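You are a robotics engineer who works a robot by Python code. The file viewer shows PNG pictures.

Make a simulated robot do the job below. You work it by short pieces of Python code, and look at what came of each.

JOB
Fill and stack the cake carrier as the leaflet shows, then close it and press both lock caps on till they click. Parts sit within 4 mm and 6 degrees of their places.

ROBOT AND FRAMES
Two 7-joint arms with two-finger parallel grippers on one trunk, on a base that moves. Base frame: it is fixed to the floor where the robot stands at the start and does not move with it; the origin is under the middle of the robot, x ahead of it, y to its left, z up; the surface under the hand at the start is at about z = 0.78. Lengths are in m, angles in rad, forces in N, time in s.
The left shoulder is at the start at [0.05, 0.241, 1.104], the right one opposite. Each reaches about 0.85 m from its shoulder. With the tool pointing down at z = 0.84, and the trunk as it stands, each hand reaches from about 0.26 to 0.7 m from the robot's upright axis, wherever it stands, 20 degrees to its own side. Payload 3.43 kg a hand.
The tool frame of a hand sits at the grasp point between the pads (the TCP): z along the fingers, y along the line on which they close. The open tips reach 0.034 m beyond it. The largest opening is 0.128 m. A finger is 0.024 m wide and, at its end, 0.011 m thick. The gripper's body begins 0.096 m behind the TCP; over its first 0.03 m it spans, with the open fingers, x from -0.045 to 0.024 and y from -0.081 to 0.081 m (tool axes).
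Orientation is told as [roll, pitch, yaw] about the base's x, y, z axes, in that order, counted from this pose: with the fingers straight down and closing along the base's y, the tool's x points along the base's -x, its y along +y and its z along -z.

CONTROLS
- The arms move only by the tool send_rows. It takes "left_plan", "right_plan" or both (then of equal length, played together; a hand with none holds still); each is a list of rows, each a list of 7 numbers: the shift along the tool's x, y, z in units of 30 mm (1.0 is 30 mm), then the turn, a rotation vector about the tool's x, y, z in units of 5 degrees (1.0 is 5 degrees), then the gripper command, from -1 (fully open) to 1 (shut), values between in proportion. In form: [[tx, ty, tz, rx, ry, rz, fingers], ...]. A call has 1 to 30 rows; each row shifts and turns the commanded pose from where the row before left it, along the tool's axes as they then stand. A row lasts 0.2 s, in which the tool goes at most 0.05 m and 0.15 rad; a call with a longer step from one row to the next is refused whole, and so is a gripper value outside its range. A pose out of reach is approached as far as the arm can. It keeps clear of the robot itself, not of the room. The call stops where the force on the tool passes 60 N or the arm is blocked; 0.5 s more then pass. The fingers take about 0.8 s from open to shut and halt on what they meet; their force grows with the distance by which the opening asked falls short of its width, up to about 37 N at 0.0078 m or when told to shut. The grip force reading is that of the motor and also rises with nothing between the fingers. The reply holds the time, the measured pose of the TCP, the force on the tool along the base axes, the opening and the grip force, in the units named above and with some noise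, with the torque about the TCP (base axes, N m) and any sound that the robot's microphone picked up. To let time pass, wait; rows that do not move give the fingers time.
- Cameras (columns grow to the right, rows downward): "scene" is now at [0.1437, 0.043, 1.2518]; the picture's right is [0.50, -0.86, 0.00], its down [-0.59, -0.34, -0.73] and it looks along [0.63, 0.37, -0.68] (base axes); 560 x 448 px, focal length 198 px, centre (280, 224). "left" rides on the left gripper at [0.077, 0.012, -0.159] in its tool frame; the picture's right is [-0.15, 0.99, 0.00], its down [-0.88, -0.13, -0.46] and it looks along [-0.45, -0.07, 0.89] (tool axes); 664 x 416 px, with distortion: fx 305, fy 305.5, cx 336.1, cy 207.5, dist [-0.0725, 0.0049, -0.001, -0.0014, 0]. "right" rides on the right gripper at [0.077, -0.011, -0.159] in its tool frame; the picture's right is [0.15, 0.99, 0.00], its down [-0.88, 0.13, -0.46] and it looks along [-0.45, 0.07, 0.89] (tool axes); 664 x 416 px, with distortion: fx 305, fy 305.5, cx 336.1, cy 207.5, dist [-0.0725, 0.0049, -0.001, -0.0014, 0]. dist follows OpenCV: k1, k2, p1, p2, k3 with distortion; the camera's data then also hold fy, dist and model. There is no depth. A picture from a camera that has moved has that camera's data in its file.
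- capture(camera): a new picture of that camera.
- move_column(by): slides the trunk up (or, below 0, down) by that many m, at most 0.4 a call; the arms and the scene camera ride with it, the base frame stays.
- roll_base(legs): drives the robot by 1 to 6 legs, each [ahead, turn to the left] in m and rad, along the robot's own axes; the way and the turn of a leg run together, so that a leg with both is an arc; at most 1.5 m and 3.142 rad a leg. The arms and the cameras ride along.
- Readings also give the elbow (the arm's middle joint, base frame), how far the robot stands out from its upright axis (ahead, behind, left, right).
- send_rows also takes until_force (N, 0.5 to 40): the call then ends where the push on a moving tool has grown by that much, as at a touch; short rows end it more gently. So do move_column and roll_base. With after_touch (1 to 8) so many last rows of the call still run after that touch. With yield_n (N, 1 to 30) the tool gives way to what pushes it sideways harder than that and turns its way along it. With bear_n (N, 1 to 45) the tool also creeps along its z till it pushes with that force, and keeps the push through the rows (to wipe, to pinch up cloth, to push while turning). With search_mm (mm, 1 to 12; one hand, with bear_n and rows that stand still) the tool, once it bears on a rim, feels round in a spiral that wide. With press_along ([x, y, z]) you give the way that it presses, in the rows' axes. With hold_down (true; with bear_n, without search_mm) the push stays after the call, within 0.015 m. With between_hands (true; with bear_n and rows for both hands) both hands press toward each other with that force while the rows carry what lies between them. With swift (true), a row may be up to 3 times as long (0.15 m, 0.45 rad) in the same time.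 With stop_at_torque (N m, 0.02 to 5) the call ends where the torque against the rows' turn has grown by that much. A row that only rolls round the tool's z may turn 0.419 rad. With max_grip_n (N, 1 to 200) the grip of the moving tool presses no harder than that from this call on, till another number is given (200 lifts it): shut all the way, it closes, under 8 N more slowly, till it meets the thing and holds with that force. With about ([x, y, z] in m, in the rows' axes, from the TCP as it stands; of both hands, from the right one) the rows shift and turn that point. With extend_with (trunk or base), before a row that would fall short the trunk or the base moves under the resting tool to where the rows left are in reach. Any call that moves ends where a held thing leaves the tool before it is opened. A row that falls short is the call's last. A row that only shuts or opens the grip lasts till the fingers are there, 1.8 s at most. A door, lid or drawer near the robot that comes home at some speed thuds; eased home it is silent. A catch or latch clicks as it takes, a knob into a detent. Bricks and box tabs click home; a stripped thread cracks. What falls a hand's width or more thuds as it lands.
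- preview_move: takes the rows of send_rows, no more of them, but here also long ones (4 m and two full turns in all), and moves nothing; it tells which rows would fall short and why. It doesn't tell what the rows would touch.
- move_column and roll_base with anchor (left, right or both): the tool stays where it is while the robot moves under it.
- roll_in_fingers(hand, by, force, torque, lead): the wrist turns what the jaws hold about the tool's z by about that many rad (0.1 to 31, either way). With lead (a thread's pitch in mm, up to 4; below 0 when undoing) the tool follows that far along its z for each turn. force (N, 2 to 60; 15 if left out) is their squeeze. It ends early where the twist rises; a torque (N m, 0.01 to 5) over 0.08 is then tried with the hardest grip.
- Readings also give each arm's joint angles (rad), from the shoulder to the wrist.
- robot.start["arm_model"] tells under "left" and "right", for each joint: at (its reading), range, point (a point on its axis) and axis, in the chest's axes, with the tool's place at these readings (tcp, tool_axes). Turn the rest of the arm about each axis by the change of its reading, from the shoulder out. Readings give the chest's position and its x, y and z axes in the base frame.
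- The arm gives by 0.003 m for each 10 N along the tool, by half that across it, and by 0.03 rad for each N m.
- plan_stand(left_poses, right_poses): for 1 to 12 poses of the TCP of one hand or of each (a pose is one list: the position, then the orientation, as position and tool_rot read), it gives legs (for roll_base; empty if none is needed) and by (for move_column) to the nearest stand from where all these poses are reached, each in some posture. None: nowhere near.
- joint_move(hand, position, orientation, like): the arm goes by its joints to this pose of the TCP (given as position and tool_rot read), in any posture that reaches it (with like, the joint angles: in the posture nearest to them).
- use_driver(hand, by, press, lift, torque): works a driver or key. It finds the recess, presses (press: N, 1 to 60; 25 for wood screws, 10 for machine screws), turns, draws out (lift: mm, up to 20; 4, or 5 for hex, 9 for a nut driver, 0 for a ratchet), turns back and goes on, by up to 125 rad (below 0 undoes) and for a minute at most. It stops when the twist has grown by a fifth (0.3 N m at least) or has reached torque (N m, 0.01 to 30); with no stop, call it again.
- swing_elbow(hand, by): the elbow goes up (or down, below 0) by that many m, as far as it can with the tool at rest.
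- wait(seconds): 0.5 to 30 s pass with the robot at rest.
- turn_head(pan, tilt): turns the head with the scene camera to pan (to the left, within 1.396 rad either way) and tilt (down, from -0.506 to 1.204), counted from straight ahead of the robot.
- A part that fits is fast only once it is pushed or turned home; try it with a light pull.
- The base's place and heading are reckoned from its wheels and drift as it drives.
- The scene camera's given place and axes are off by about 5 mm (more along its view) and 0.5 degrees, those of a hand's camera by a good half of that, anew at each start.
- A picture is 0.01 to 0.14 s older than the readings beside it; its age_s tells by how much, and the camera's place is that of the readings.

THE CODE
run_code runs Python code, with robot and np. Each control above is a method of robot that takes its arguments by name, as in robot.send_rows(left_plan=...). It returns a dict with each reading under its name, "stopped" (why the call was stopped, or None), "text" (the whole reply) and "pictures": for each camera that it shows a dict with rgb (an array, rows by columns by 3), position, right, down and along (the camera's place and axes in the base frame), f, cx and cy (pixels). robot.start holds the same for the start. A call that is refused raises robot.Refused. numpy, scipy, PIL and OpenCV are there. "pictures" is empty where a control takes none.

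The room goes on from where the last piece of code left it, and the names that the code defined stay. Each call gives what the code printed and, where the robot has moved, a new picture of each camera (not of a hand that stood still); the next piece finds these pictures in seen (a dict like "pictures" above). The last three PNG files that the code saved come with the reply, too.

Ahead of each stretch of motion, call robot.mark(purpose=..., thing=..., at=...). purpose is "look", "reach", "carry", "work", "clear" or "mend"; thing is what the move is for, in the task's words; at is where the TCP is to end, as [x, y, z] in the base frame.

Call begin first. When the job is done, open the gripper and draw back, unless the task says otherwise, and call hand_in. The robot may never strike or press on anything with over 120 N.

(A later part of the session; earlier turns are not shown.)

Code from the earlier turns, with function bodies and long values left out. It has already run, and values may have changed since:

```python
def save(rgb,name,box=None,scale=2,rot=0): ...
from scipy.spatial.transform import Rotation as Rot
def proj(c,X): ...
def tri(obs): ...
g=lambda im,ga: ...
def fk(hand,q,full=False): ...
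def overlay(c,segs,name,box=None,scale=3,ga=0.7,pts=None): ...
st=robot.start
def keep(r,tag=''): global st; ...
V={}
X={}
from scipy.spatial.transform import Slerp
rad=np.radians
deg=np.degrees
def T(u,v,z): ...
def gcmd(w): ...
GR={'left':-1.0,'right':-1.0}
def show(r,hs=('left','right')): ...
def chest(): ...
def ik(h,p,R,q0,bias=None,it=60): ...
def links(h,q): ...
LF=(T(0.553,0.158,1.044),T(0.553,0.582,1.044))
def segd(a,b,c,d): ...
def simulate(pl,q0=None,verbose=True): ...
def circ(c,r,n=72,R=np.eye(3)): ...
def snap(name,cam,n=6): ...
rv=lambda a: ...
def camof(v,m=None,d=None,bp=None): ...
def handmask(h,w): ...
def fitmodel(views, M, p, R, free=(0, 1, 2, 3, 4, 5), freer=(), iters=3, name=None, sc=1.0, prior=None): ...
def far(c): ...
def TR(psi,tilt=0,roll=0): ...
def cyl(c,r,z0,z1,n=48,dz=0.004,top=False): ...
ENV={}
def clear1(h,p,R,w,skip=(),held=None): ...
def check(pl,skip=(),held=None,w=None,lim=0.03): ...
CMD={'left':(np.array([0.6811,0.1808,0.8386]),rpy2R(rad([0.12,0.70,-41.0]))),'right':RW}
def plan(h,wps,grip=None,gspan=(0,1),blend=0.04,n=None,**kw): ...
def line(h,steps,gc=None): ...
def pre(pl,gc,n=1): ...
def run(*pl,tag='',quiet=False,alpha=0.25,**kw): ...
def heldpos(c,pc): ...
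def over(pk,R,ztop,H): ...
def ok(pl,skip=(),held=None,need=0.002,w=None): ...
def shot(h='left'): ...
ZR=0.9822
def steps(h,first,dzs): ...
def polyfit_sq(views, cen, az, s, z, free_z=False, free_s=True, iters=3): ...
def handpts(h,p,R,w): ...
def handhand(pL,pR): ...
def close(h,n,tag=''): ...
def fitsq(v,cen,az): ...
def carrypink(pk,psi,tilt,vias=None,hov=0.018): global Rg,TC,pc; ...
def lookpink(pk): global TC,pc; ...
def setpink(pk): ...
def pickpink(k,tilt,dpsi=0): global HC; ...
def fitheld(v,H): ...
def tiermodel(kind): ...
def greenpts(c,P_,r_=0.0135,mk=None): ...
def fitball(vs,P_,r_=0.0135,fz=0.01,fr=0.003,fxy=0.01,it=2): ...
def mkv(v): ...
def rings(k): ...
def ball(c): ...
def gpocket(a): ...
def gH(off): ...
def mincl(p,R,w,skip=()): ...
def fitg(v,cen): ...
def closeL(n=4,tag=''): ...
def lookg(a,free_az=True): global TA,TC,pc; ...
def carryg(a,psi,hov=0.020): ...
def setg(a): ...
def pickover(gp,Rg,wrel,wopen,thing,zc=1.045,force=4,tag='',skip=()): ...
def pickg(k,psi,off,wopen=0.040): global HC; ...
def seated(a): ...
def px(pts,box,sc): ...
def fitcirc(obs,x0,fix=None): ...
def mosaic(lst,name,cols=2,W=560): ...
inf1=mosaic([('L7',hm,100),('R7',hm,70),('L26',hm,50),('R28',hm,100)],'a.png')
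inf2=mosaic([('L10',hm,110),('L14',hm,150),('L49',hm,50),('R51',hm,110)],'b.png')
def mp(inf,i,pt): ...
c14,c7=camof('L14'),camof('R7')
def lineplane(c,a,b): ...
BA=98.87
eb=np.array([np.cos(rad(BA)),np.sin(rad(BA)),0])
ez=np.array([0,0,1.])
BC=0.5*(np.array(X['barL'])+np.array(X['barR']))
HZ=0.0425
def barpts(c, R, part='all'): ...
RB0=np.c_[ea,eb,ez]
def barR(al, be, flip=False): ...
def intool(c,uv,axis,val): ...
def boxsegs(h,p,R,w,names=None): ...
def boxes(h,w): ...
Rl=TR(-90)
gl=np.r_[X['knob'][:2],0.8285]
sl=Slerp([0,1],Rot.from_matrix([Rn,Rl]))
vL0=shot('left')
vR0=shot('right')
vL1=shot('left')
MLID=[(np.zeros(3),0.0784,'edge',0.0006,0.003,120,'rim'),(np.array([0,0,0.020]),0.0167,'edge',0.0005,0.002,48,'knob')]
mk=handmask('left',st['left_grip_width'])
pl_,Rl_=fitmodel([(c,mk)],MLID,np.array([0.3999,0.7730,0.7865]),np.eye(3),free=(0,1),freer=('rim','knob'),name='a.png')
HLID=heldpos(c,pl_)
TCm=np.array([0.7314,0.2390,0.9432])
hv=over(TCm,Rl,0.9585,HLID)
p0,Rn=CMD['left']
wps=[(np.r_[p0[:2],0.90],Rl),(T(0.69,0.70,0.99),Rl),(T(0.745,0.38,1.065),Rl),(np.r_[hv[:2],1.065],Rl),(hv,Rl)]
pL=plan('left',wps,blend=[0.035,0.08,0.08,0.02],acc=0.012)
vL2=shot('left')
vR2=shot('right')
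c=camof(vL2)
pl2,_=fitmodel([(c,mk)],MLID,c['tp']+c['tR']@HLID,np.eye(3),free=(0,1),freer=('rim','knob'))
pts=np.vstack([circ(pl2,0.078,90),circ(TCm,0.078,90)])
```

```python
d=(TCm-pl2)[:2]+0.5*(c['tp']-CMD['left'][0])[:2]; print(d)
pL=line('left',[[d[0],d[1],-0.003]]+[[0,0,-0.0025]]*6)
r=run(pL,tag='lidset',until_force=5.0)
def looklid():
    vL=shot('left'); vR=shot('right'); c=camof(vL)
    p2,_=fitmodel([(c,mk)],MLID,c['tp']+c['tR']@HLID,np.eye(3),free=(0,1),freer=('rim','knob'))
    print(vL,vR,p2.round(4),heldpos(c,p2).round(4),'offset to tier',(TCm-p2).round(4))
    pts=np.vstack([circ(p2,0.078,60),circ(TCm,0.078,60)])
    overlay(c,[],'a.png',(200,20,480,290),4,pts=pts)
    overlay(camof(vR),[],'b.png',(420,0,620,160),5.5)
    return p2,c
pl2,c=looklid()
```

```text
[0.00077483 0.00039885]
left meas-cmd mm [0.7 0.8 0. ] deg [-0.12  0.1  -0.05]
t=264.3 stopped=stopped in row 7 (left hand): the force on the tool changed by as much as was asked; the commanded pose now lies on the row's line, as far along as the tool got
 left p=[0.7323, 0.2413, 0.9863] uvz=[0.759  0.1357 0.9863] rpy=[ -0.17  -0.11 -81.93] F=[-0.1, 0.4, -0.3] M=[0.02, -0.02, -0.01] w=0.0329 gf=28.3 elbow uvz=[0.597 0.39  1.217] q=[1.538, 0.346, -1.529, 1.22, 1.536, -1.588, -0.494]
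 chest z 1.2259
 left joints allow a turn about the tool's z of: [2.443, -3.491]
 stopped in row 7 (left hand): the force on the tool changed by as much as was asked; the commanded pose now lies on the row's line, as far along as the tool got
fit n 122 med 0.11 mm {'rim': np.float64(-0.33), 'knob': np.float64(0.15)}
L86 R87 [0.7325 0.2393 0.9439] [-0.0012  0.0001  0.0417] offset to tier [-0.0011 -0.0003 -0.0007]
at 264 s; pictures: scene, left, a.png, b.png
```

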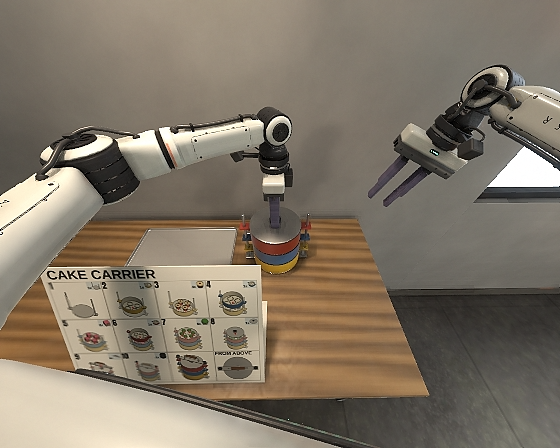

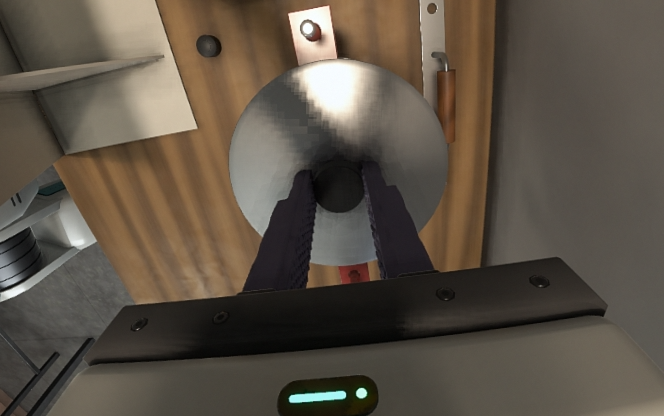

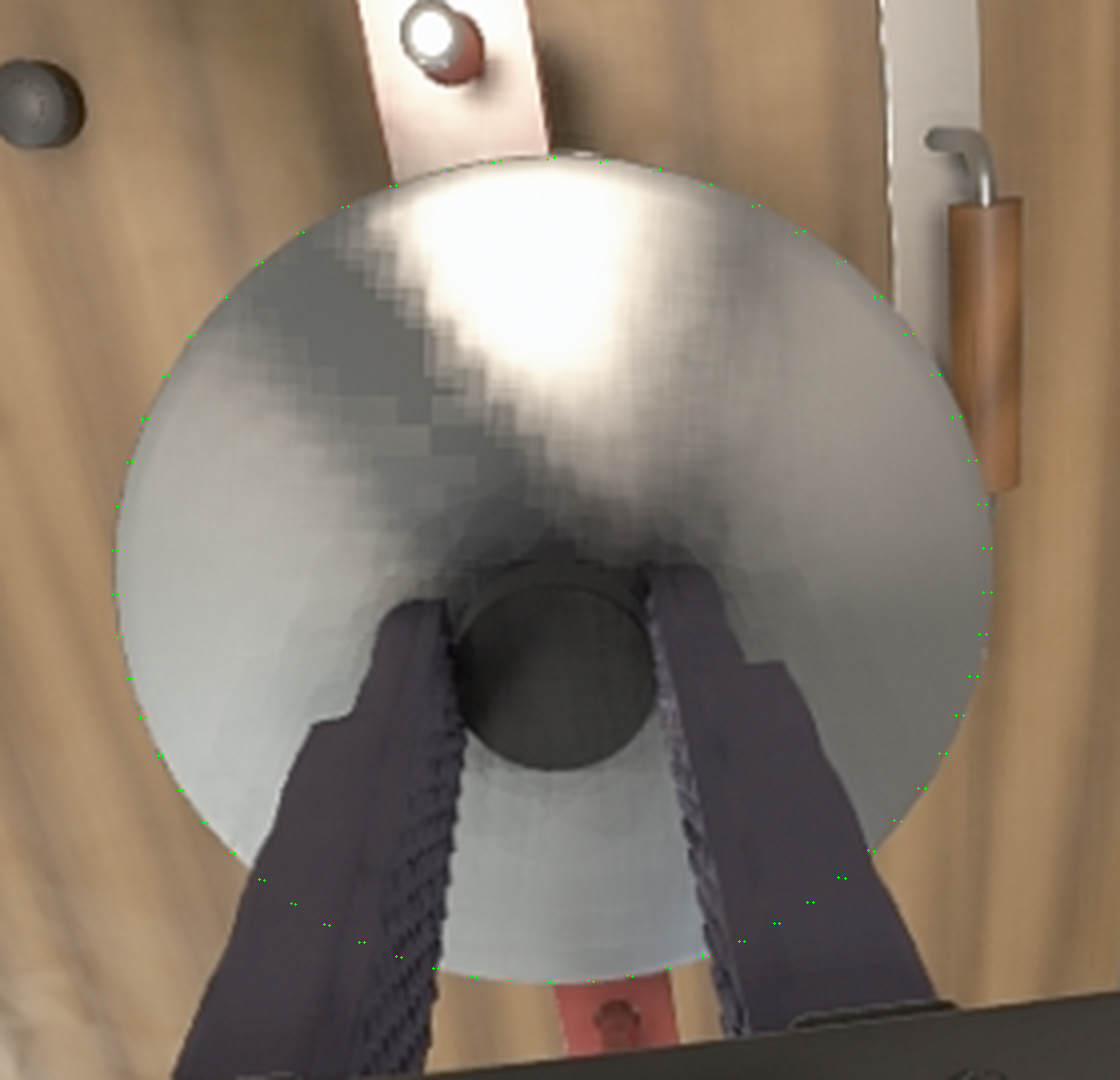

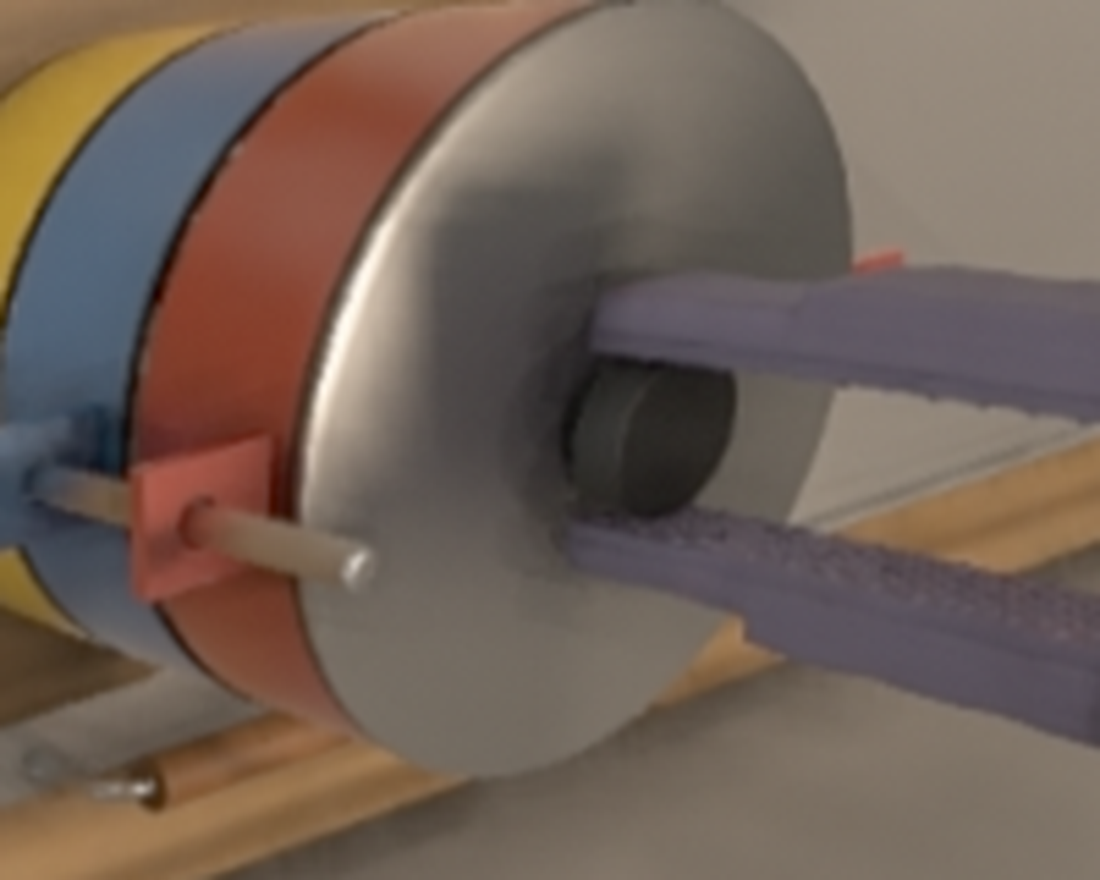

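```python
LC=pl2.copy(); ENV['lid']=np.vstack([cyl(LC,0.0785,0.9435,0.947,96,top=True)]); ENV['knob']=cyl(LC,0.0167,0.947,0.9645,24,top=True)
for k in ['t60','t0','t300','t240','t180','t120']: ENV.pop(k,None)
c86,c87=camof('L86'),camof('R87')
print('hR',tri([(c86,px((991,492),(200,20),4)),(c87,px((150,788),(420,0),5.5)),(c14,mp(inf2,1,(816.5,381.5))),(c7,mp(inf1,1,(802,320)))]))
print('hL',tri([(c86,px((985,201),(200,20),4)),(c14,mp(inf2,1,(921,208.5))),(c7,mp(inf1,1,(955,264)))]))
print('mid model',BC+HZ*ez, BC+HZ*ez+0.036*eb,BC+HZ*ez-0.036*eb)
overlay(c86,[],'a.png',(400,0,480,160),6.5,pts=barpts(BC,RB0)[::3])
snap('Sz','scene',6); cS=camof('Sz')
q=np.array(st['left_joint angles']); cp,cRm=chest(); t,Rt,pts,axs=fk('left',q,True); E=cRm@pts[3]+cp; ax=cRm@axs[3]; print(E,st['left_elbow'],ax)
b1=np.cross(ax,ez); b1/=np.linalg.norm(b1); RE=np.c_[b1,np.cross(ax,b1),ax]
overlay(cS,[],'b.png',(0,90,220,290),5,pts=np.vstack([circ(E+s*ax,0.05,72,RE) for s in (-0.05,0,0.05)]))
```

```text
hR (array([0.84990892, 0.2338866 , 0.82562661]), [array([-1.1, -0.9]), array([-0.,  0.]), array([-1. ,  0.6]), array([0.1, 1. ])])
hL (array([0.83730271, 0.30575088, 0.82707358]), [array([-1.1,  0.2]), array([-0.2, -0.8]), array([0. , 0.9])])
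mid model [0.84473341 0.27041293 0.82538893] [0.83918246 0.30598239 0.82538893] [0.85028436 0.23484346 0.82538893]
[0.53799102 0.47113704 1.21693246] [0.5364, 0.4701, 1.2167] [-0.02082728 -0.03811222 -0.99905617]
at 264 s; pictures: a.png, b.png
```

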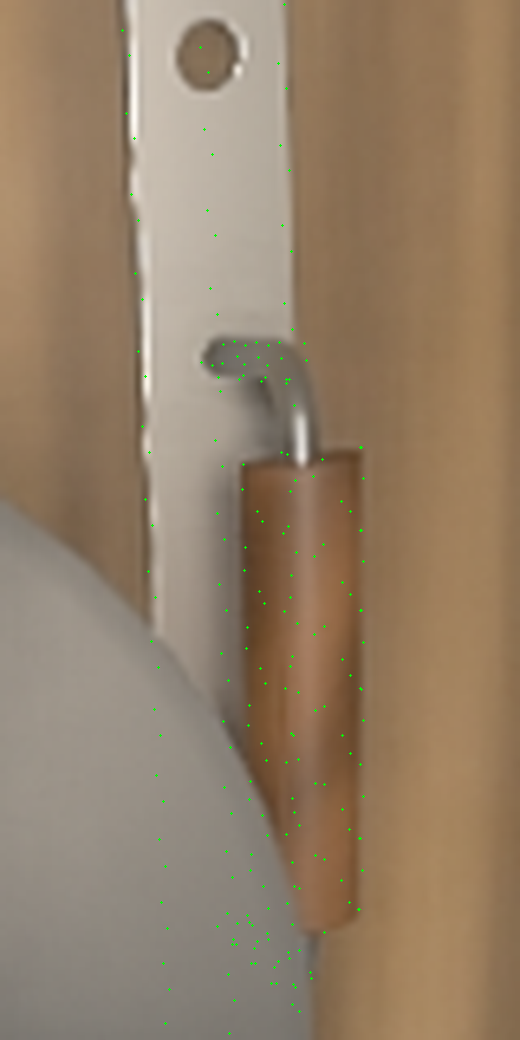

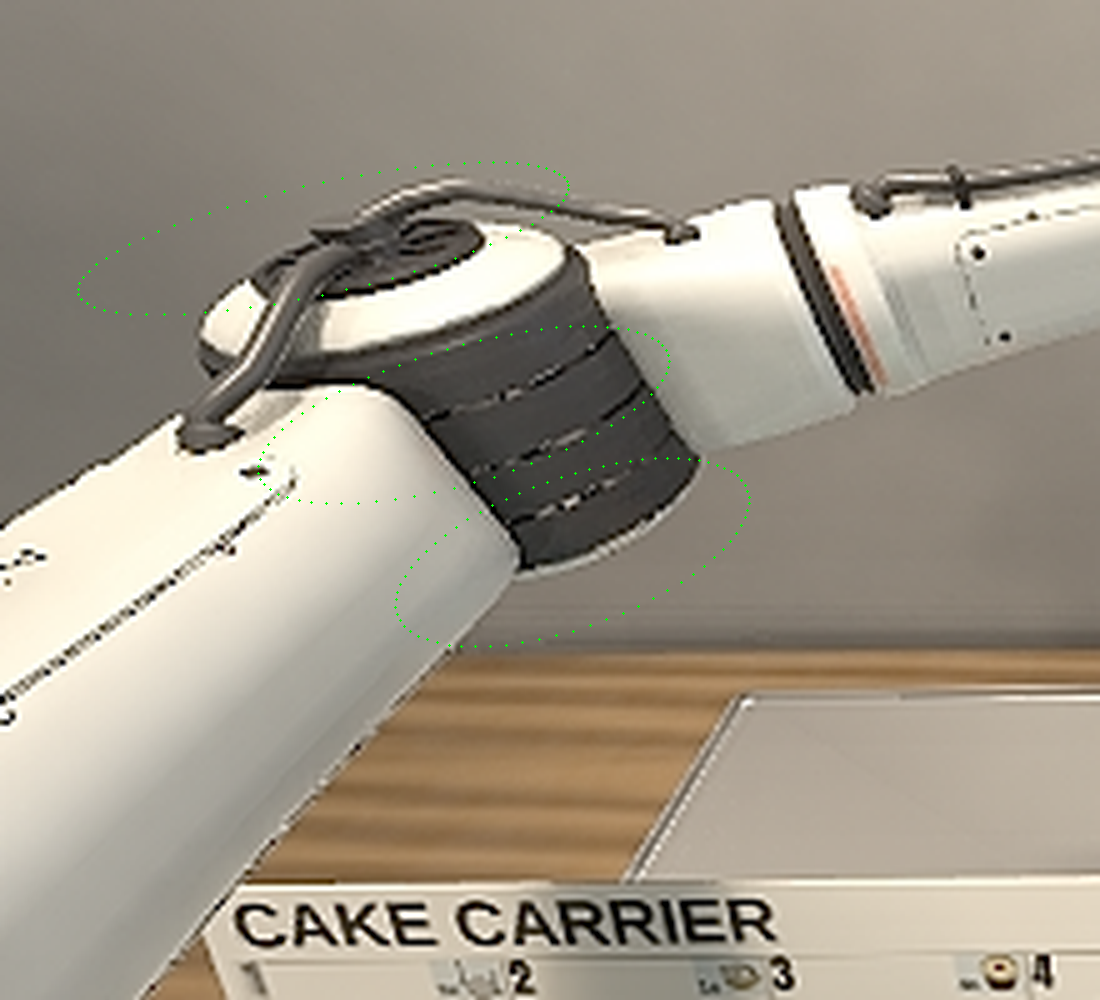

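```python
def ok(pl,skip=(),held=None,need=0.001,w=None,mleaf=0.02):
    o=check(pl,skip=skip,held=held,w=w); h=pl['h']; q=np.array(st[h+'_joint angles']); m=9; me=0
    for p,R in zip(pl['P'],pl['R']):
        q,e=ik(h,p,R,q); k=links(h,q); m=min(m,segd(k[1],k[3],*LF)-0.056,segd(k[3],k[5],*LF)-0.047); me=max(me,e)
    print('arm-leaflet margin %.3f'%m,'q end',q.round(2),'ikerr %.4f'%me)
    t=robot.preview_move(**{h+'_plan':pl['rows']})['text']
    good='every row' in t and m>mleaf and min([v[0] for v in o.values()]+[9])>need
    if not good: raise RuntimeError('plan not ok: '+t)
    return True
HM=np.array([0.8441,0.2701,0.826]); HZ=0.0431
Rb=barR(35,7); gb=HM+0.016*eb-Rb[:,2]*0.025; zb=Rb[:,2]
print(clear1('left',gb,Rb,0.031))
p0,Rn=CMD['left']; GR['left']=gcmd(0.046); sl=Slerp([0,1],Rot.from_matrix([Rn,Rb]))
pg=gb-0.035*zb
wps=[(np.r_[p0[:2],1.04],Rn),(gb-0.19*zb,sl(0.85).as_matrix()),(gb-0.09*zb,Rb),(pg,Rb)]
pL=plan('left',wps,grip=gcmd(0.031),gspan=(1.0,2.5),blend=[0.03,0.06,0.03],acc=0.012)
pL=pre(pL,gcmd(0.046),2); ok(pL)
robot.mark(purpose='reach',thing='handle bar',at=[float(x) for x in gb])
r=run(pL,tag='barreach')
def leafm():
    k=links('left',np.array(st['left_joint angles'])); print('axis-leaflet up %.3f fore %.3f'%(segd(k[1],k[3],*LF),segd(k[3],k[5],*LF)))
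leafm(); simulate(line('left',[0.005*zb]*7))
vL=shot('left'); vR=shot('right'); c=camof(vL); print(vL,vR)
overlay(c,[],'a.png',(200,40,480,300),4,pts=barpts(BC,RB0)[::2])
overlay(camof(vR),[],'b.png',(380,0,640,180),4.3)
```

```text
{'rodL': (np.float64(0.028358161432308012), 'body'), 'rodR': (np.float64(0.13827446870424007), 'tip-1'), 'wall': (np.float64(0.02545117482224849), 'body'), 'stack': (np.float64(0.009114284306018313), 'body'), 'bar': (np.float64(0.020319717944183392), 'tip+1'), 'tray': (np.float64(0.10647528618050804), 'fin-1'), 'ears': (np.float64(0.021507214899644744), 'body'), 'handle': (np.float64(0.005972489962272495), 'tip+1'), 'cap1': (np.float64(0.18229435212966635), 'body'), 'lid': (np.float64(0.012927483096309809), 'body'), 'knob': (np.float64(0.07078392307621702), 'body')}
clear: lid 0.0052 tip+1@1, knob 0.0058 tip+1@3, handle 0.0131 tip+1@15, stack 0.0153 fin-1@15, rodL 0.0194 tip-1@8, bar 0.0231 tip-1@15, ears 0.0245 body@15, wall 0.0286 body@15 | rows 15
arm-leaflet margin 0.025 q end [ 1.17  0.53 -1.27  0.82  1.81 -1.06 -1.32] ikerr 0.0000
left meas-cmd mm [ 1.2 -1.6  1. ] deg [0.03 0.04 0.04]
t=268.2 stopped=None
 left p=[0.8316, 0.3174, 0.8758] uvz=[0.868  0.1971 0.8758] rpy=[  8.48 -34.66 -85.94] F=[0.5, -0.1, -0.8] M=[0.0, 0.03, 0.01] w=0.0309 gf=0.1 elbow uvz=[0.568 0.447 1.124] q=[1.175, 0.517, -1.267, 0.805, 1.81, -1.07, -1.323]
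 chest z 1.2243
 left joints allow a turn about the tool's z of: [1.571, -4.363]
axis-leaflet up 0.081 fore 0.081
left sim q [ 1.15  0.43 -1.27  0.69  1.81 -1.03 -1.38] elbow [0.574 0.421 1.111] min axis-leaflet 0.070 err 0.0000
L88 R89
at 268 s; pictures: scene, left, a.png, b.png
```

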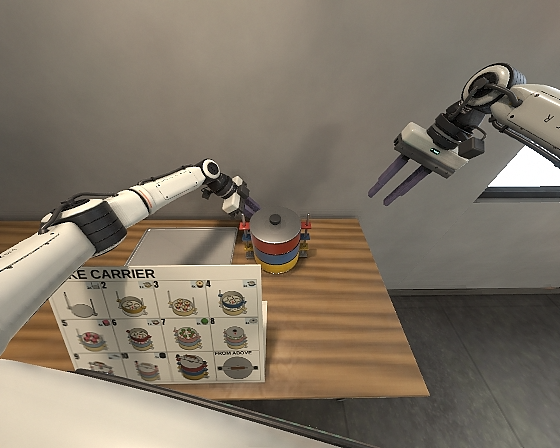

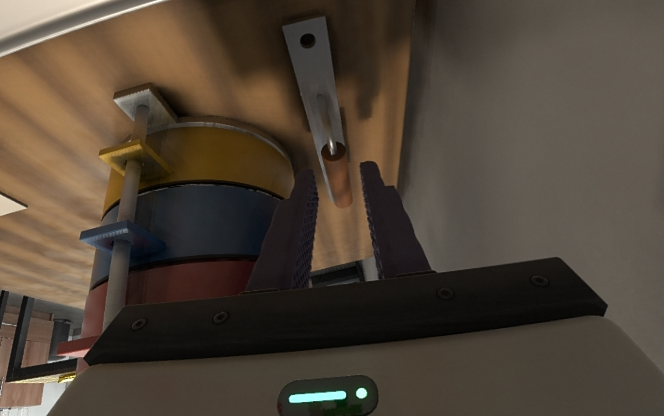

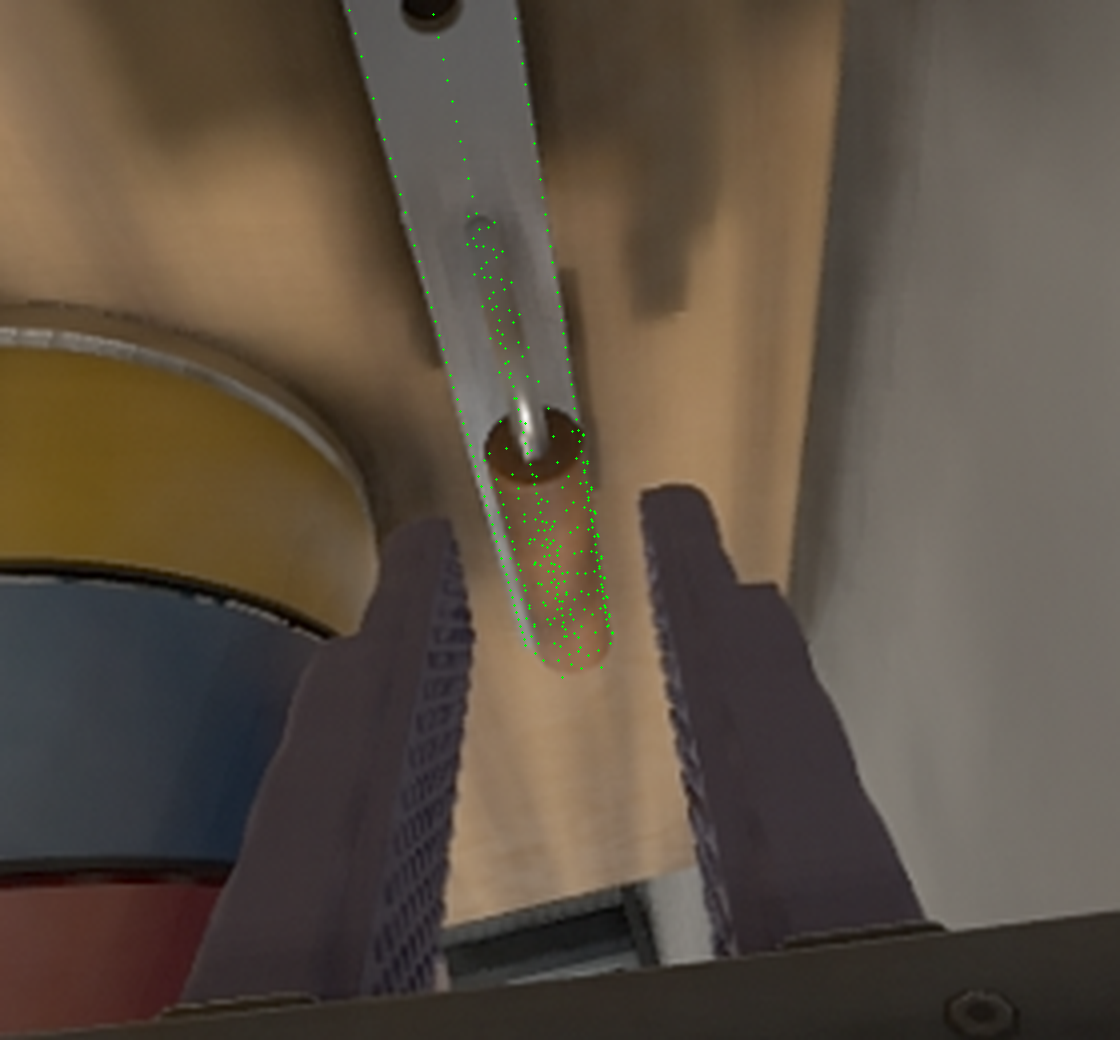

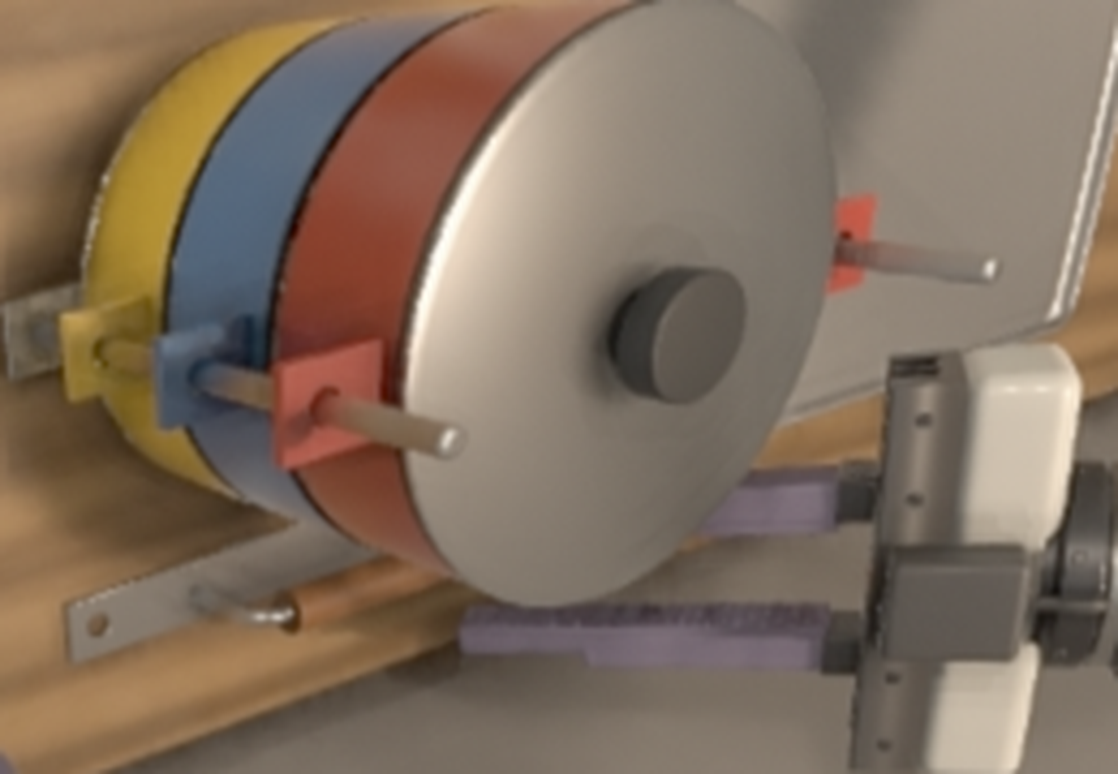

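```python
d=gb-CMD['left'][0]
pL=line('left',[d/5]*5); ok(pL,mleaf=0.01)
r=run(pL,tag='barin',until_force=6)
leafm()
if not r['stopped']:
    r=run(line('left',[[0,0,0]]*2,gc=1.0),tag='bargrip',max_grip_n=200)
    if st['left_gripper_force']<25: r=keep(robot.wait(seconds=0.5)); show(r,['left'])
vL=shot('left'); vR=shot('right'); c=camof(vL); print(vL,vR)
overlay(c,[],'a.png',(220,0,460,260),4.2,pts=barpts(BC,RB0,'strip')[::2])
overlay(camof(vR),[],'b.png',(380,60,560,180),6,pts=barpts(BC,RB0,'strip')[::2])
```

```text
clear: handle 0.0060 tip+1@5, stack 0.0091 body@5, lid 0.0128 body@4, bar 0.0203 tip+1@5, ears 0.0215 body@5, wall 0.0255 body@5, rodL 0.0284 body@5 | rows 5
arm-leaflet margin 0.014 q end [ 1.15  0.43 -1.27  0.69  1.81 -1.03 -1.38] ikerr 0.0000
left meas-cmd mm [ 0.   0.1 -0. ] deg [ 0.02  0.12 -0.04]
t=270.1 stopped=None
 left p=[0.837, 0.2998, 0.8463] uvz=[0.8709 0.1789 0.8463] rpy=[  8.37 -34.66 -85.94] F=[-0.1, 0.7, 0.1] M=[-0.03, -0.02, 0.03] w=0.0309 gf=0.1 elbow uvz=[0.571 0.415 1.111] q=[1.147, 0.415, -1.255, 0.668, 1.805, -1.042, -1.386]
 chest z 1.2242
 left joints allow a turn about the tool's z of: [1.571, -4.363]
axis-leaflet up 0.069 fore 0.069
left meas-cmd mm [-0.1  0.1 -0.1] deg [ 0.01  0.09 -0.03]
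t=271.0 stopped=None
 left p=[0.8369, 0.2998, 0.8462] uvz=[0.8708 0.1789 0.8462] rpy=[  8.37 -34.66 -85.94] F=[-0.3, 0.2, 0.0] M=[0.06, 0.02, 0.03] w=0.0170 gf=37.2 elbow uvz=[0.571 0.415 1.111] q=[1.145, 0.417, -1.253, 0.67, 1.805, -1.042, -1.386]
 chest z 1.2242
 left_mean force: [-0.11, 0.0, 0.12]
 right_mean force: [0.08, 0.14, 0.07]
 left joints allow a turn about the tool's z of: [1.571, -4.363]
L90 R91
at 271 s; pictures: scene, left, a.png, b.png
```

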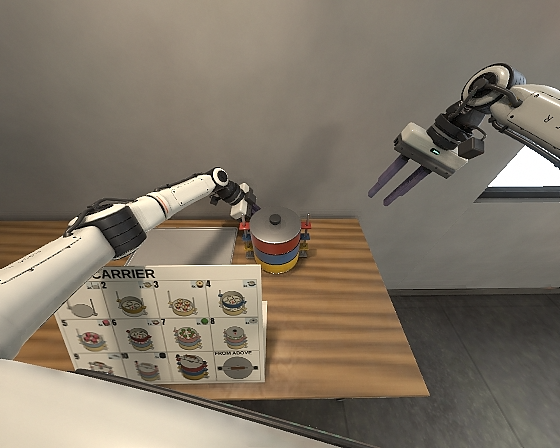

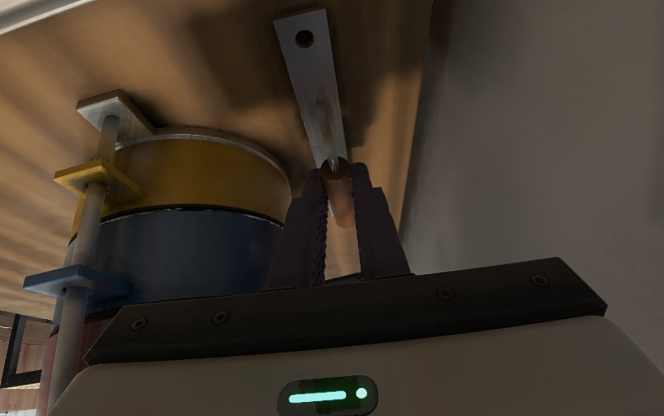

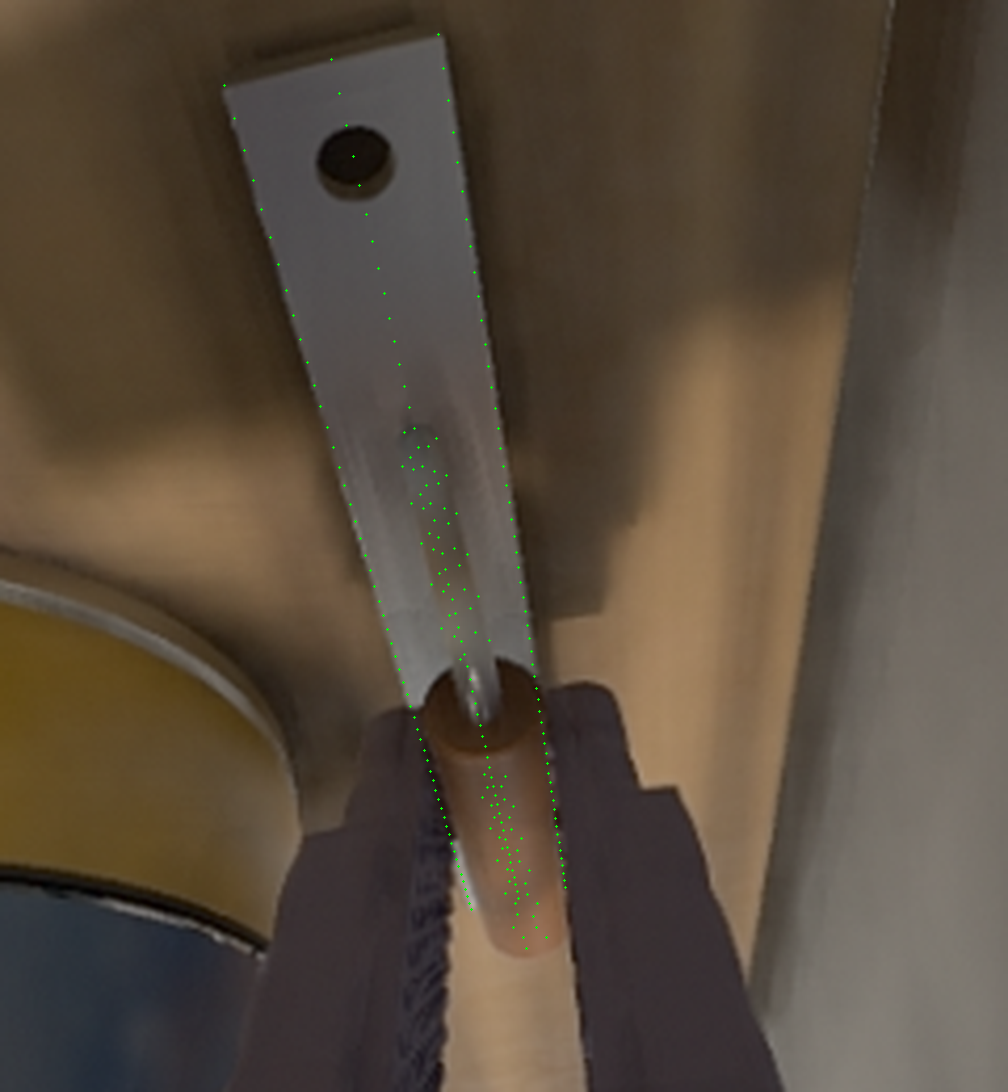

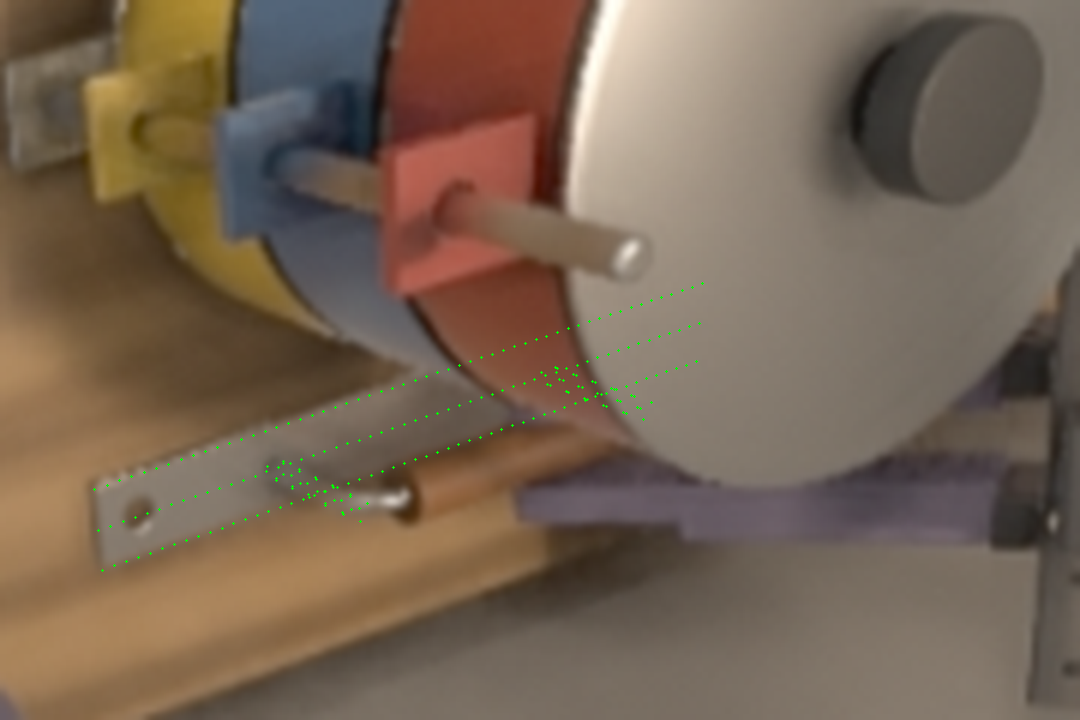

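```python
from scipy.spatial import cKDTree
c90=camof('L90')
MH=[(np.zeros(3),0.005,'edge',0.0005,0.0017,36,'hole')]
hL,_=fitmodel([(c90,None)],MH,np.array(X['barL']),np.eye(3),free=(0,1),freer=('hole',)); print(hL.round(4),(hL-X['barL']).round(4))
hR,_=fitmodel([(camof('R91'),None)],MH,np.array(X['barR']),np.eye(3),free=(0,1)); print(hR.round(4),(hR-X['barR']).round(4))
BT=(c90['tR'].T@(BC-c90['tp']),c90['tR'].T@RB0); print(BT[0].round(4))
del ENV['bar'],ENV['handle']
def barclear(pl,skip=()):
    o={}; Ps=[CMD['left'][0]]+list(pl['P']); Rs=[CMD['left'][1]]+list(pl['R']); tr={k:cKDTree(v) for k,v in ENV.items() if k not in skip}
    for i in range(1,len(Ps)):
        for f in (0.33,0.66,1):
            p=Ps[i-1]+(Ps[i]-Ps[i-1])*f; R=Rs[i]; B=barpts(p+R@BT[0],R@BT[1])
            for k,t in tr.items():
                m=t.query(B)[0].min()
                if m<o.get(k,(9,))[0]: o[k]=(m,i)
    print('bar clear:',', '.join('%s %.4f@%d'%(k,*v) for k,v in sorted(o.items(),key=lambda x:x[1][0])[:5]))
rodL,rodR=np.r_[X['rodL'][:2],ZR],np.r_[X['rodR'][:2],ZR]
fa=np.arctan2(*(rodL-rodR)[1::-1]); print(deg(fa))
Rbp=rv(ez*(fa-rad(BA)))@CMD['left'][1]
mid=0.5*(rodL+rodR); hv=mid+[0,0,0.004+0.005]-Rbp@BT[0]
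p0,Rn=CMD['left']
wps=[(p0-0.03*zb+[0,0,0.015],Rn),(np.r_[(p0-0.03*zb)[:2],hv[2]+0.028],Rn),(hv+[0,0,0.028],Rbp),(hv,Rbp)]
pL=plan('left',wps,blend=[0.02,0.04,0.02],acc=0.010)
barclear(pL); ok(pL,mleaf=0.01,w=0.018); print(handhand(pL,dict(P=[CMD['right'][0]],R=[CMD['right'][1]])),hv)
```

```text
fit n 36 med 0.05 mm {'hole': np.float64(-0.24)}
[0.8302 0.3641 0.7829] [ 0.0001 -0.0002  0.    ]
fit n 24 med 0.29 mm {}
[0.8591 0.1768 0.7829] [-0.0003  0.0003  0.    ]
[ 0.0107 -0.0049  0.0684]
98.83161544011293
bar clear: rodL 0.0050@13, rodR 0.0053@13, lid 0.0214@6, knob 0.0227@13, stack 0.0231@6
clear: stack 0.0102 body@1, lid 0.0117 body@2, ears 0.0218 body@1, wall 0.0255 body@1, rodL 0.0285 body@3 | rows 13
arm-leaflet margin 0.014 q end [ 1.4   0.83 -1.27  1.64  1.72 -1.18 -0.64] ikerr 0.0000
hand-hand 0.243
0.24349908864940603 [0.72469217 0.26770956 1.05351272]
at 271 s; pictures: scene
```

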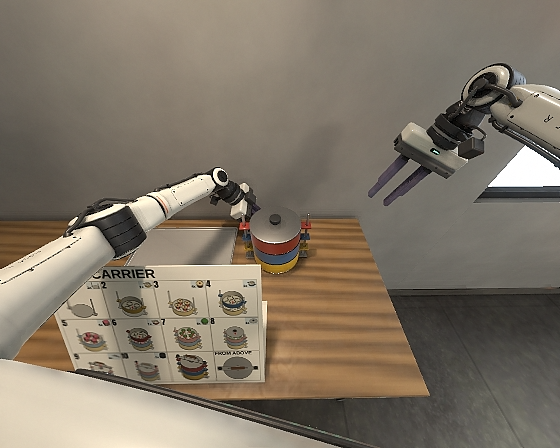

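```python
pL=plan('left',wps,blend=[0.02,0.04,0.02],acc=0.007); print(len(pL['rows'])); ok(pL,mleaf=0.01,w=0.018)
robot.mark(purpose='carry',thing='handle bar',at=[float(hv[0]),float(hv[1]),float(hv[2]-0.023)])
r=run(pL,tag='barcarry')
def lookbar():
    vL=shot('left'); vR=shot('right'); c=camof(vL); cr=camof(vR)
    bc=c['tp']+c['tR']@BT[0]; Rr=c['tR']@BT[1]; hl,hr=bc+0.095*Rr[:,1],bc-0.095*Rr[:,1]
    print(vL,vR,'pred holeL-rodL',((hl-rodL)*1000).round(1),'holeR-rodR',((hr-rodR)*1000).round(1))
    pts=np.vstack([circ(hl,0.0048,24,Rr),circ(hr,0.0048,24,Rr),circ(rodL,0.0038,12),circ(rodR,0.0038,12),circ(rodL-[0,0,0.02],0.0038,12),circ(rodR-[0,0,0.02],0.0038,12),[bc+Rr@[a,b,0] for a in(-0.0125,0.0125) for b in np.linspace(-0.108,0.108,28)]])
    overlay(c,[],'a.png',(220,0,460,260),4.2,pts=pts)
    u=proj(cr,bc)[0].astype(int); overlay(cr,[],'b.png',(u[0]-70,max(0,u[1]-70),min(664,u[0]+70),u[1]+70),7.5,pts=pts)
    return vL,vR,c,cr,hl,hr
vL,vR,c,cr,hl,hr=lookbar()
```

```text
15
clear: stack 0.0098 body@1, lid 0.0113 body@2, ears 0.0217 body@1, wall 0.0255 body@1, rodL 0.0285 body@4 | rows 15
arm-leaflet margin 0.014 q end [ 1.4   0.83 -1.27  1.64  1.72 -1.18 -0.64] ikerr 0.0000
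left meas-cmd mm [-1.1  0.5  0.2] deg [-0.04  0.02  0.05]
t=274.4 stopped=None
 left p=[0.7236, 0.2682, 1.0537] uvz=[0.7542 0.1636 1.0537] rpy=[  8.42 -34.72 -85.94] F=[0.2, -0.6, -1.0] M=[0.01, 0.04, -0.01] w=0.0170 gf=36.5 elbow uvz=[0.55  0.539 1.194] q=[1.403, 0.838, -1.278, 1.642, 1.723, -1.173, -0.644]
 chest z 1.2262
 left joints allow a turn about the tool's z of: [2.269, -3.665]
L92 R93 pred holeL-rodL [-0.7  0.7  8.3] holeR-rodR [-0.5  0.7  9. ]
at 274 s; pictures: scene, left, a.png, b.png
```

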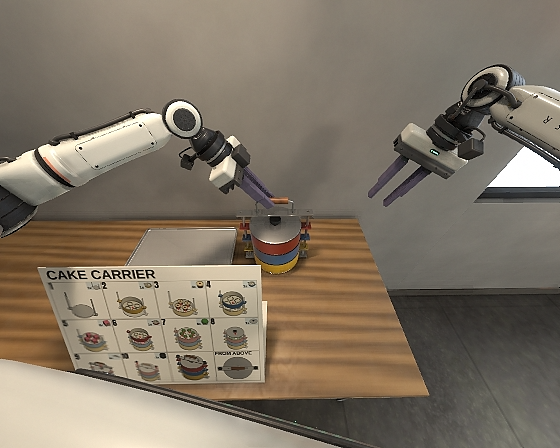

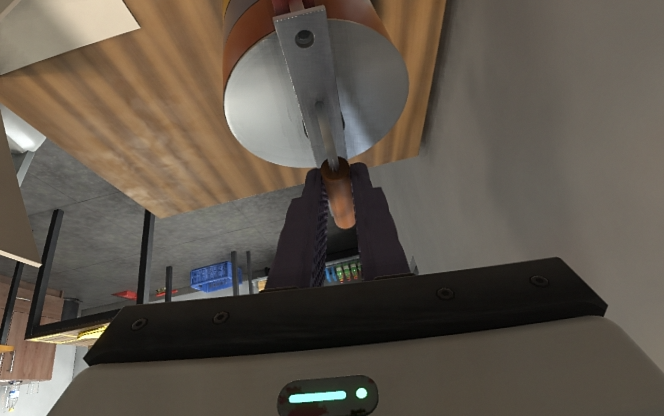

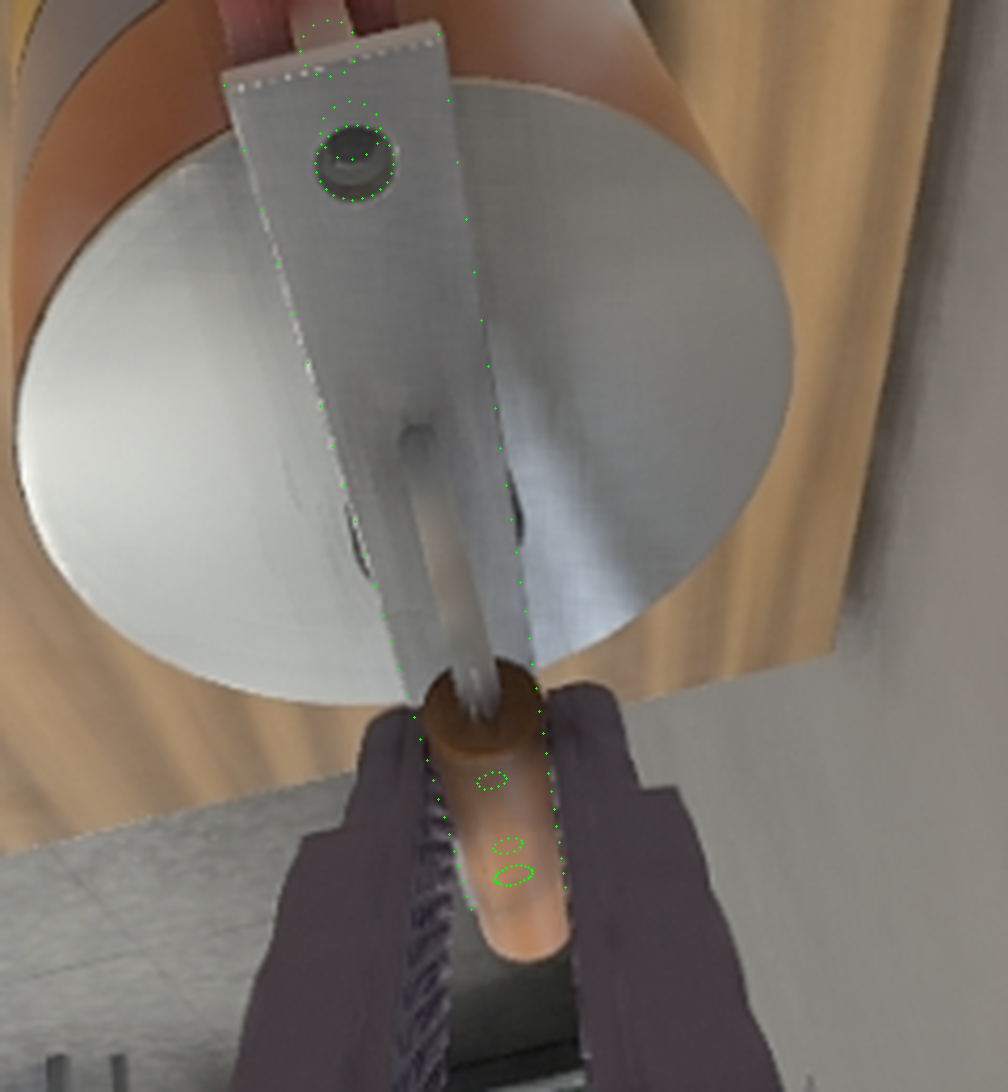

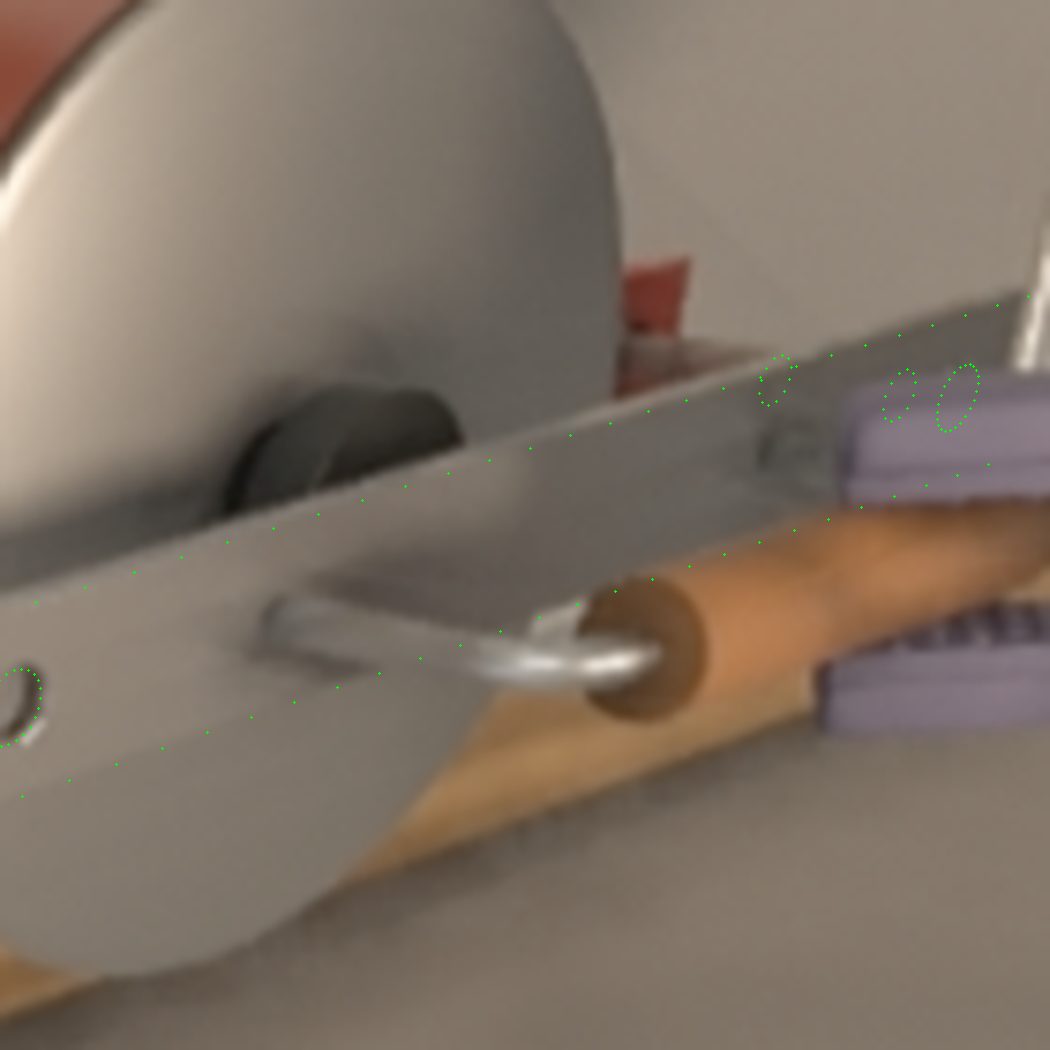

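```python
def barends():
    Rr=c['tR']@BT[1]; bc=0.5*(hl+hr)
    pts=np.vstack([circ(hl,0.0048,24,Rr),circ(hr,0.0048,24,Rr),circ(rodL,0.0038,12),circ(rodR,0.0038,12),circ(rodL-[0,0,0.02],0.0038,12),circ(rodR-[0,0,0.02],0.0038,12),circ(rodR-[0,0,0.04],0.0038,12),circ(rodL-[0,0,0.03],0.0038,12),[bc+Rr@[a,b,0] for a in(-0.0125,0.0125) for b in np.linspace(-0.108,0.108,55)]])
    u=proj(c,hl)[0].astype(int); overlay(c,[],'a.png',(u[0]-40,0,u[0]+40,u[1]+30),13,pts=pts)
    u=proj(cr,hr)[0].astype(int); overlay(cr,[],'b.png',(u[0]-55,u[1]-35,u[0]+30,u[1]+30),13,pts=pts)
    overlay(cr,[],'c.png',(u[0]-55,u[1]-35,u[0]+30,u[1]+30),13)
barends()
h2,_=fitmodel([(c,None)],MH,hl,np.eye(3),free=(0,1),freer=('hole',)); print(((h2-hl)*1000).round(1))
```

```text
fit n 36 med 0.04 mm {'hole': np.float64(-0.15)}
[ 0.  -0.2  0. ]
at 274 s; pictures: a.png, b.png, c.png
```

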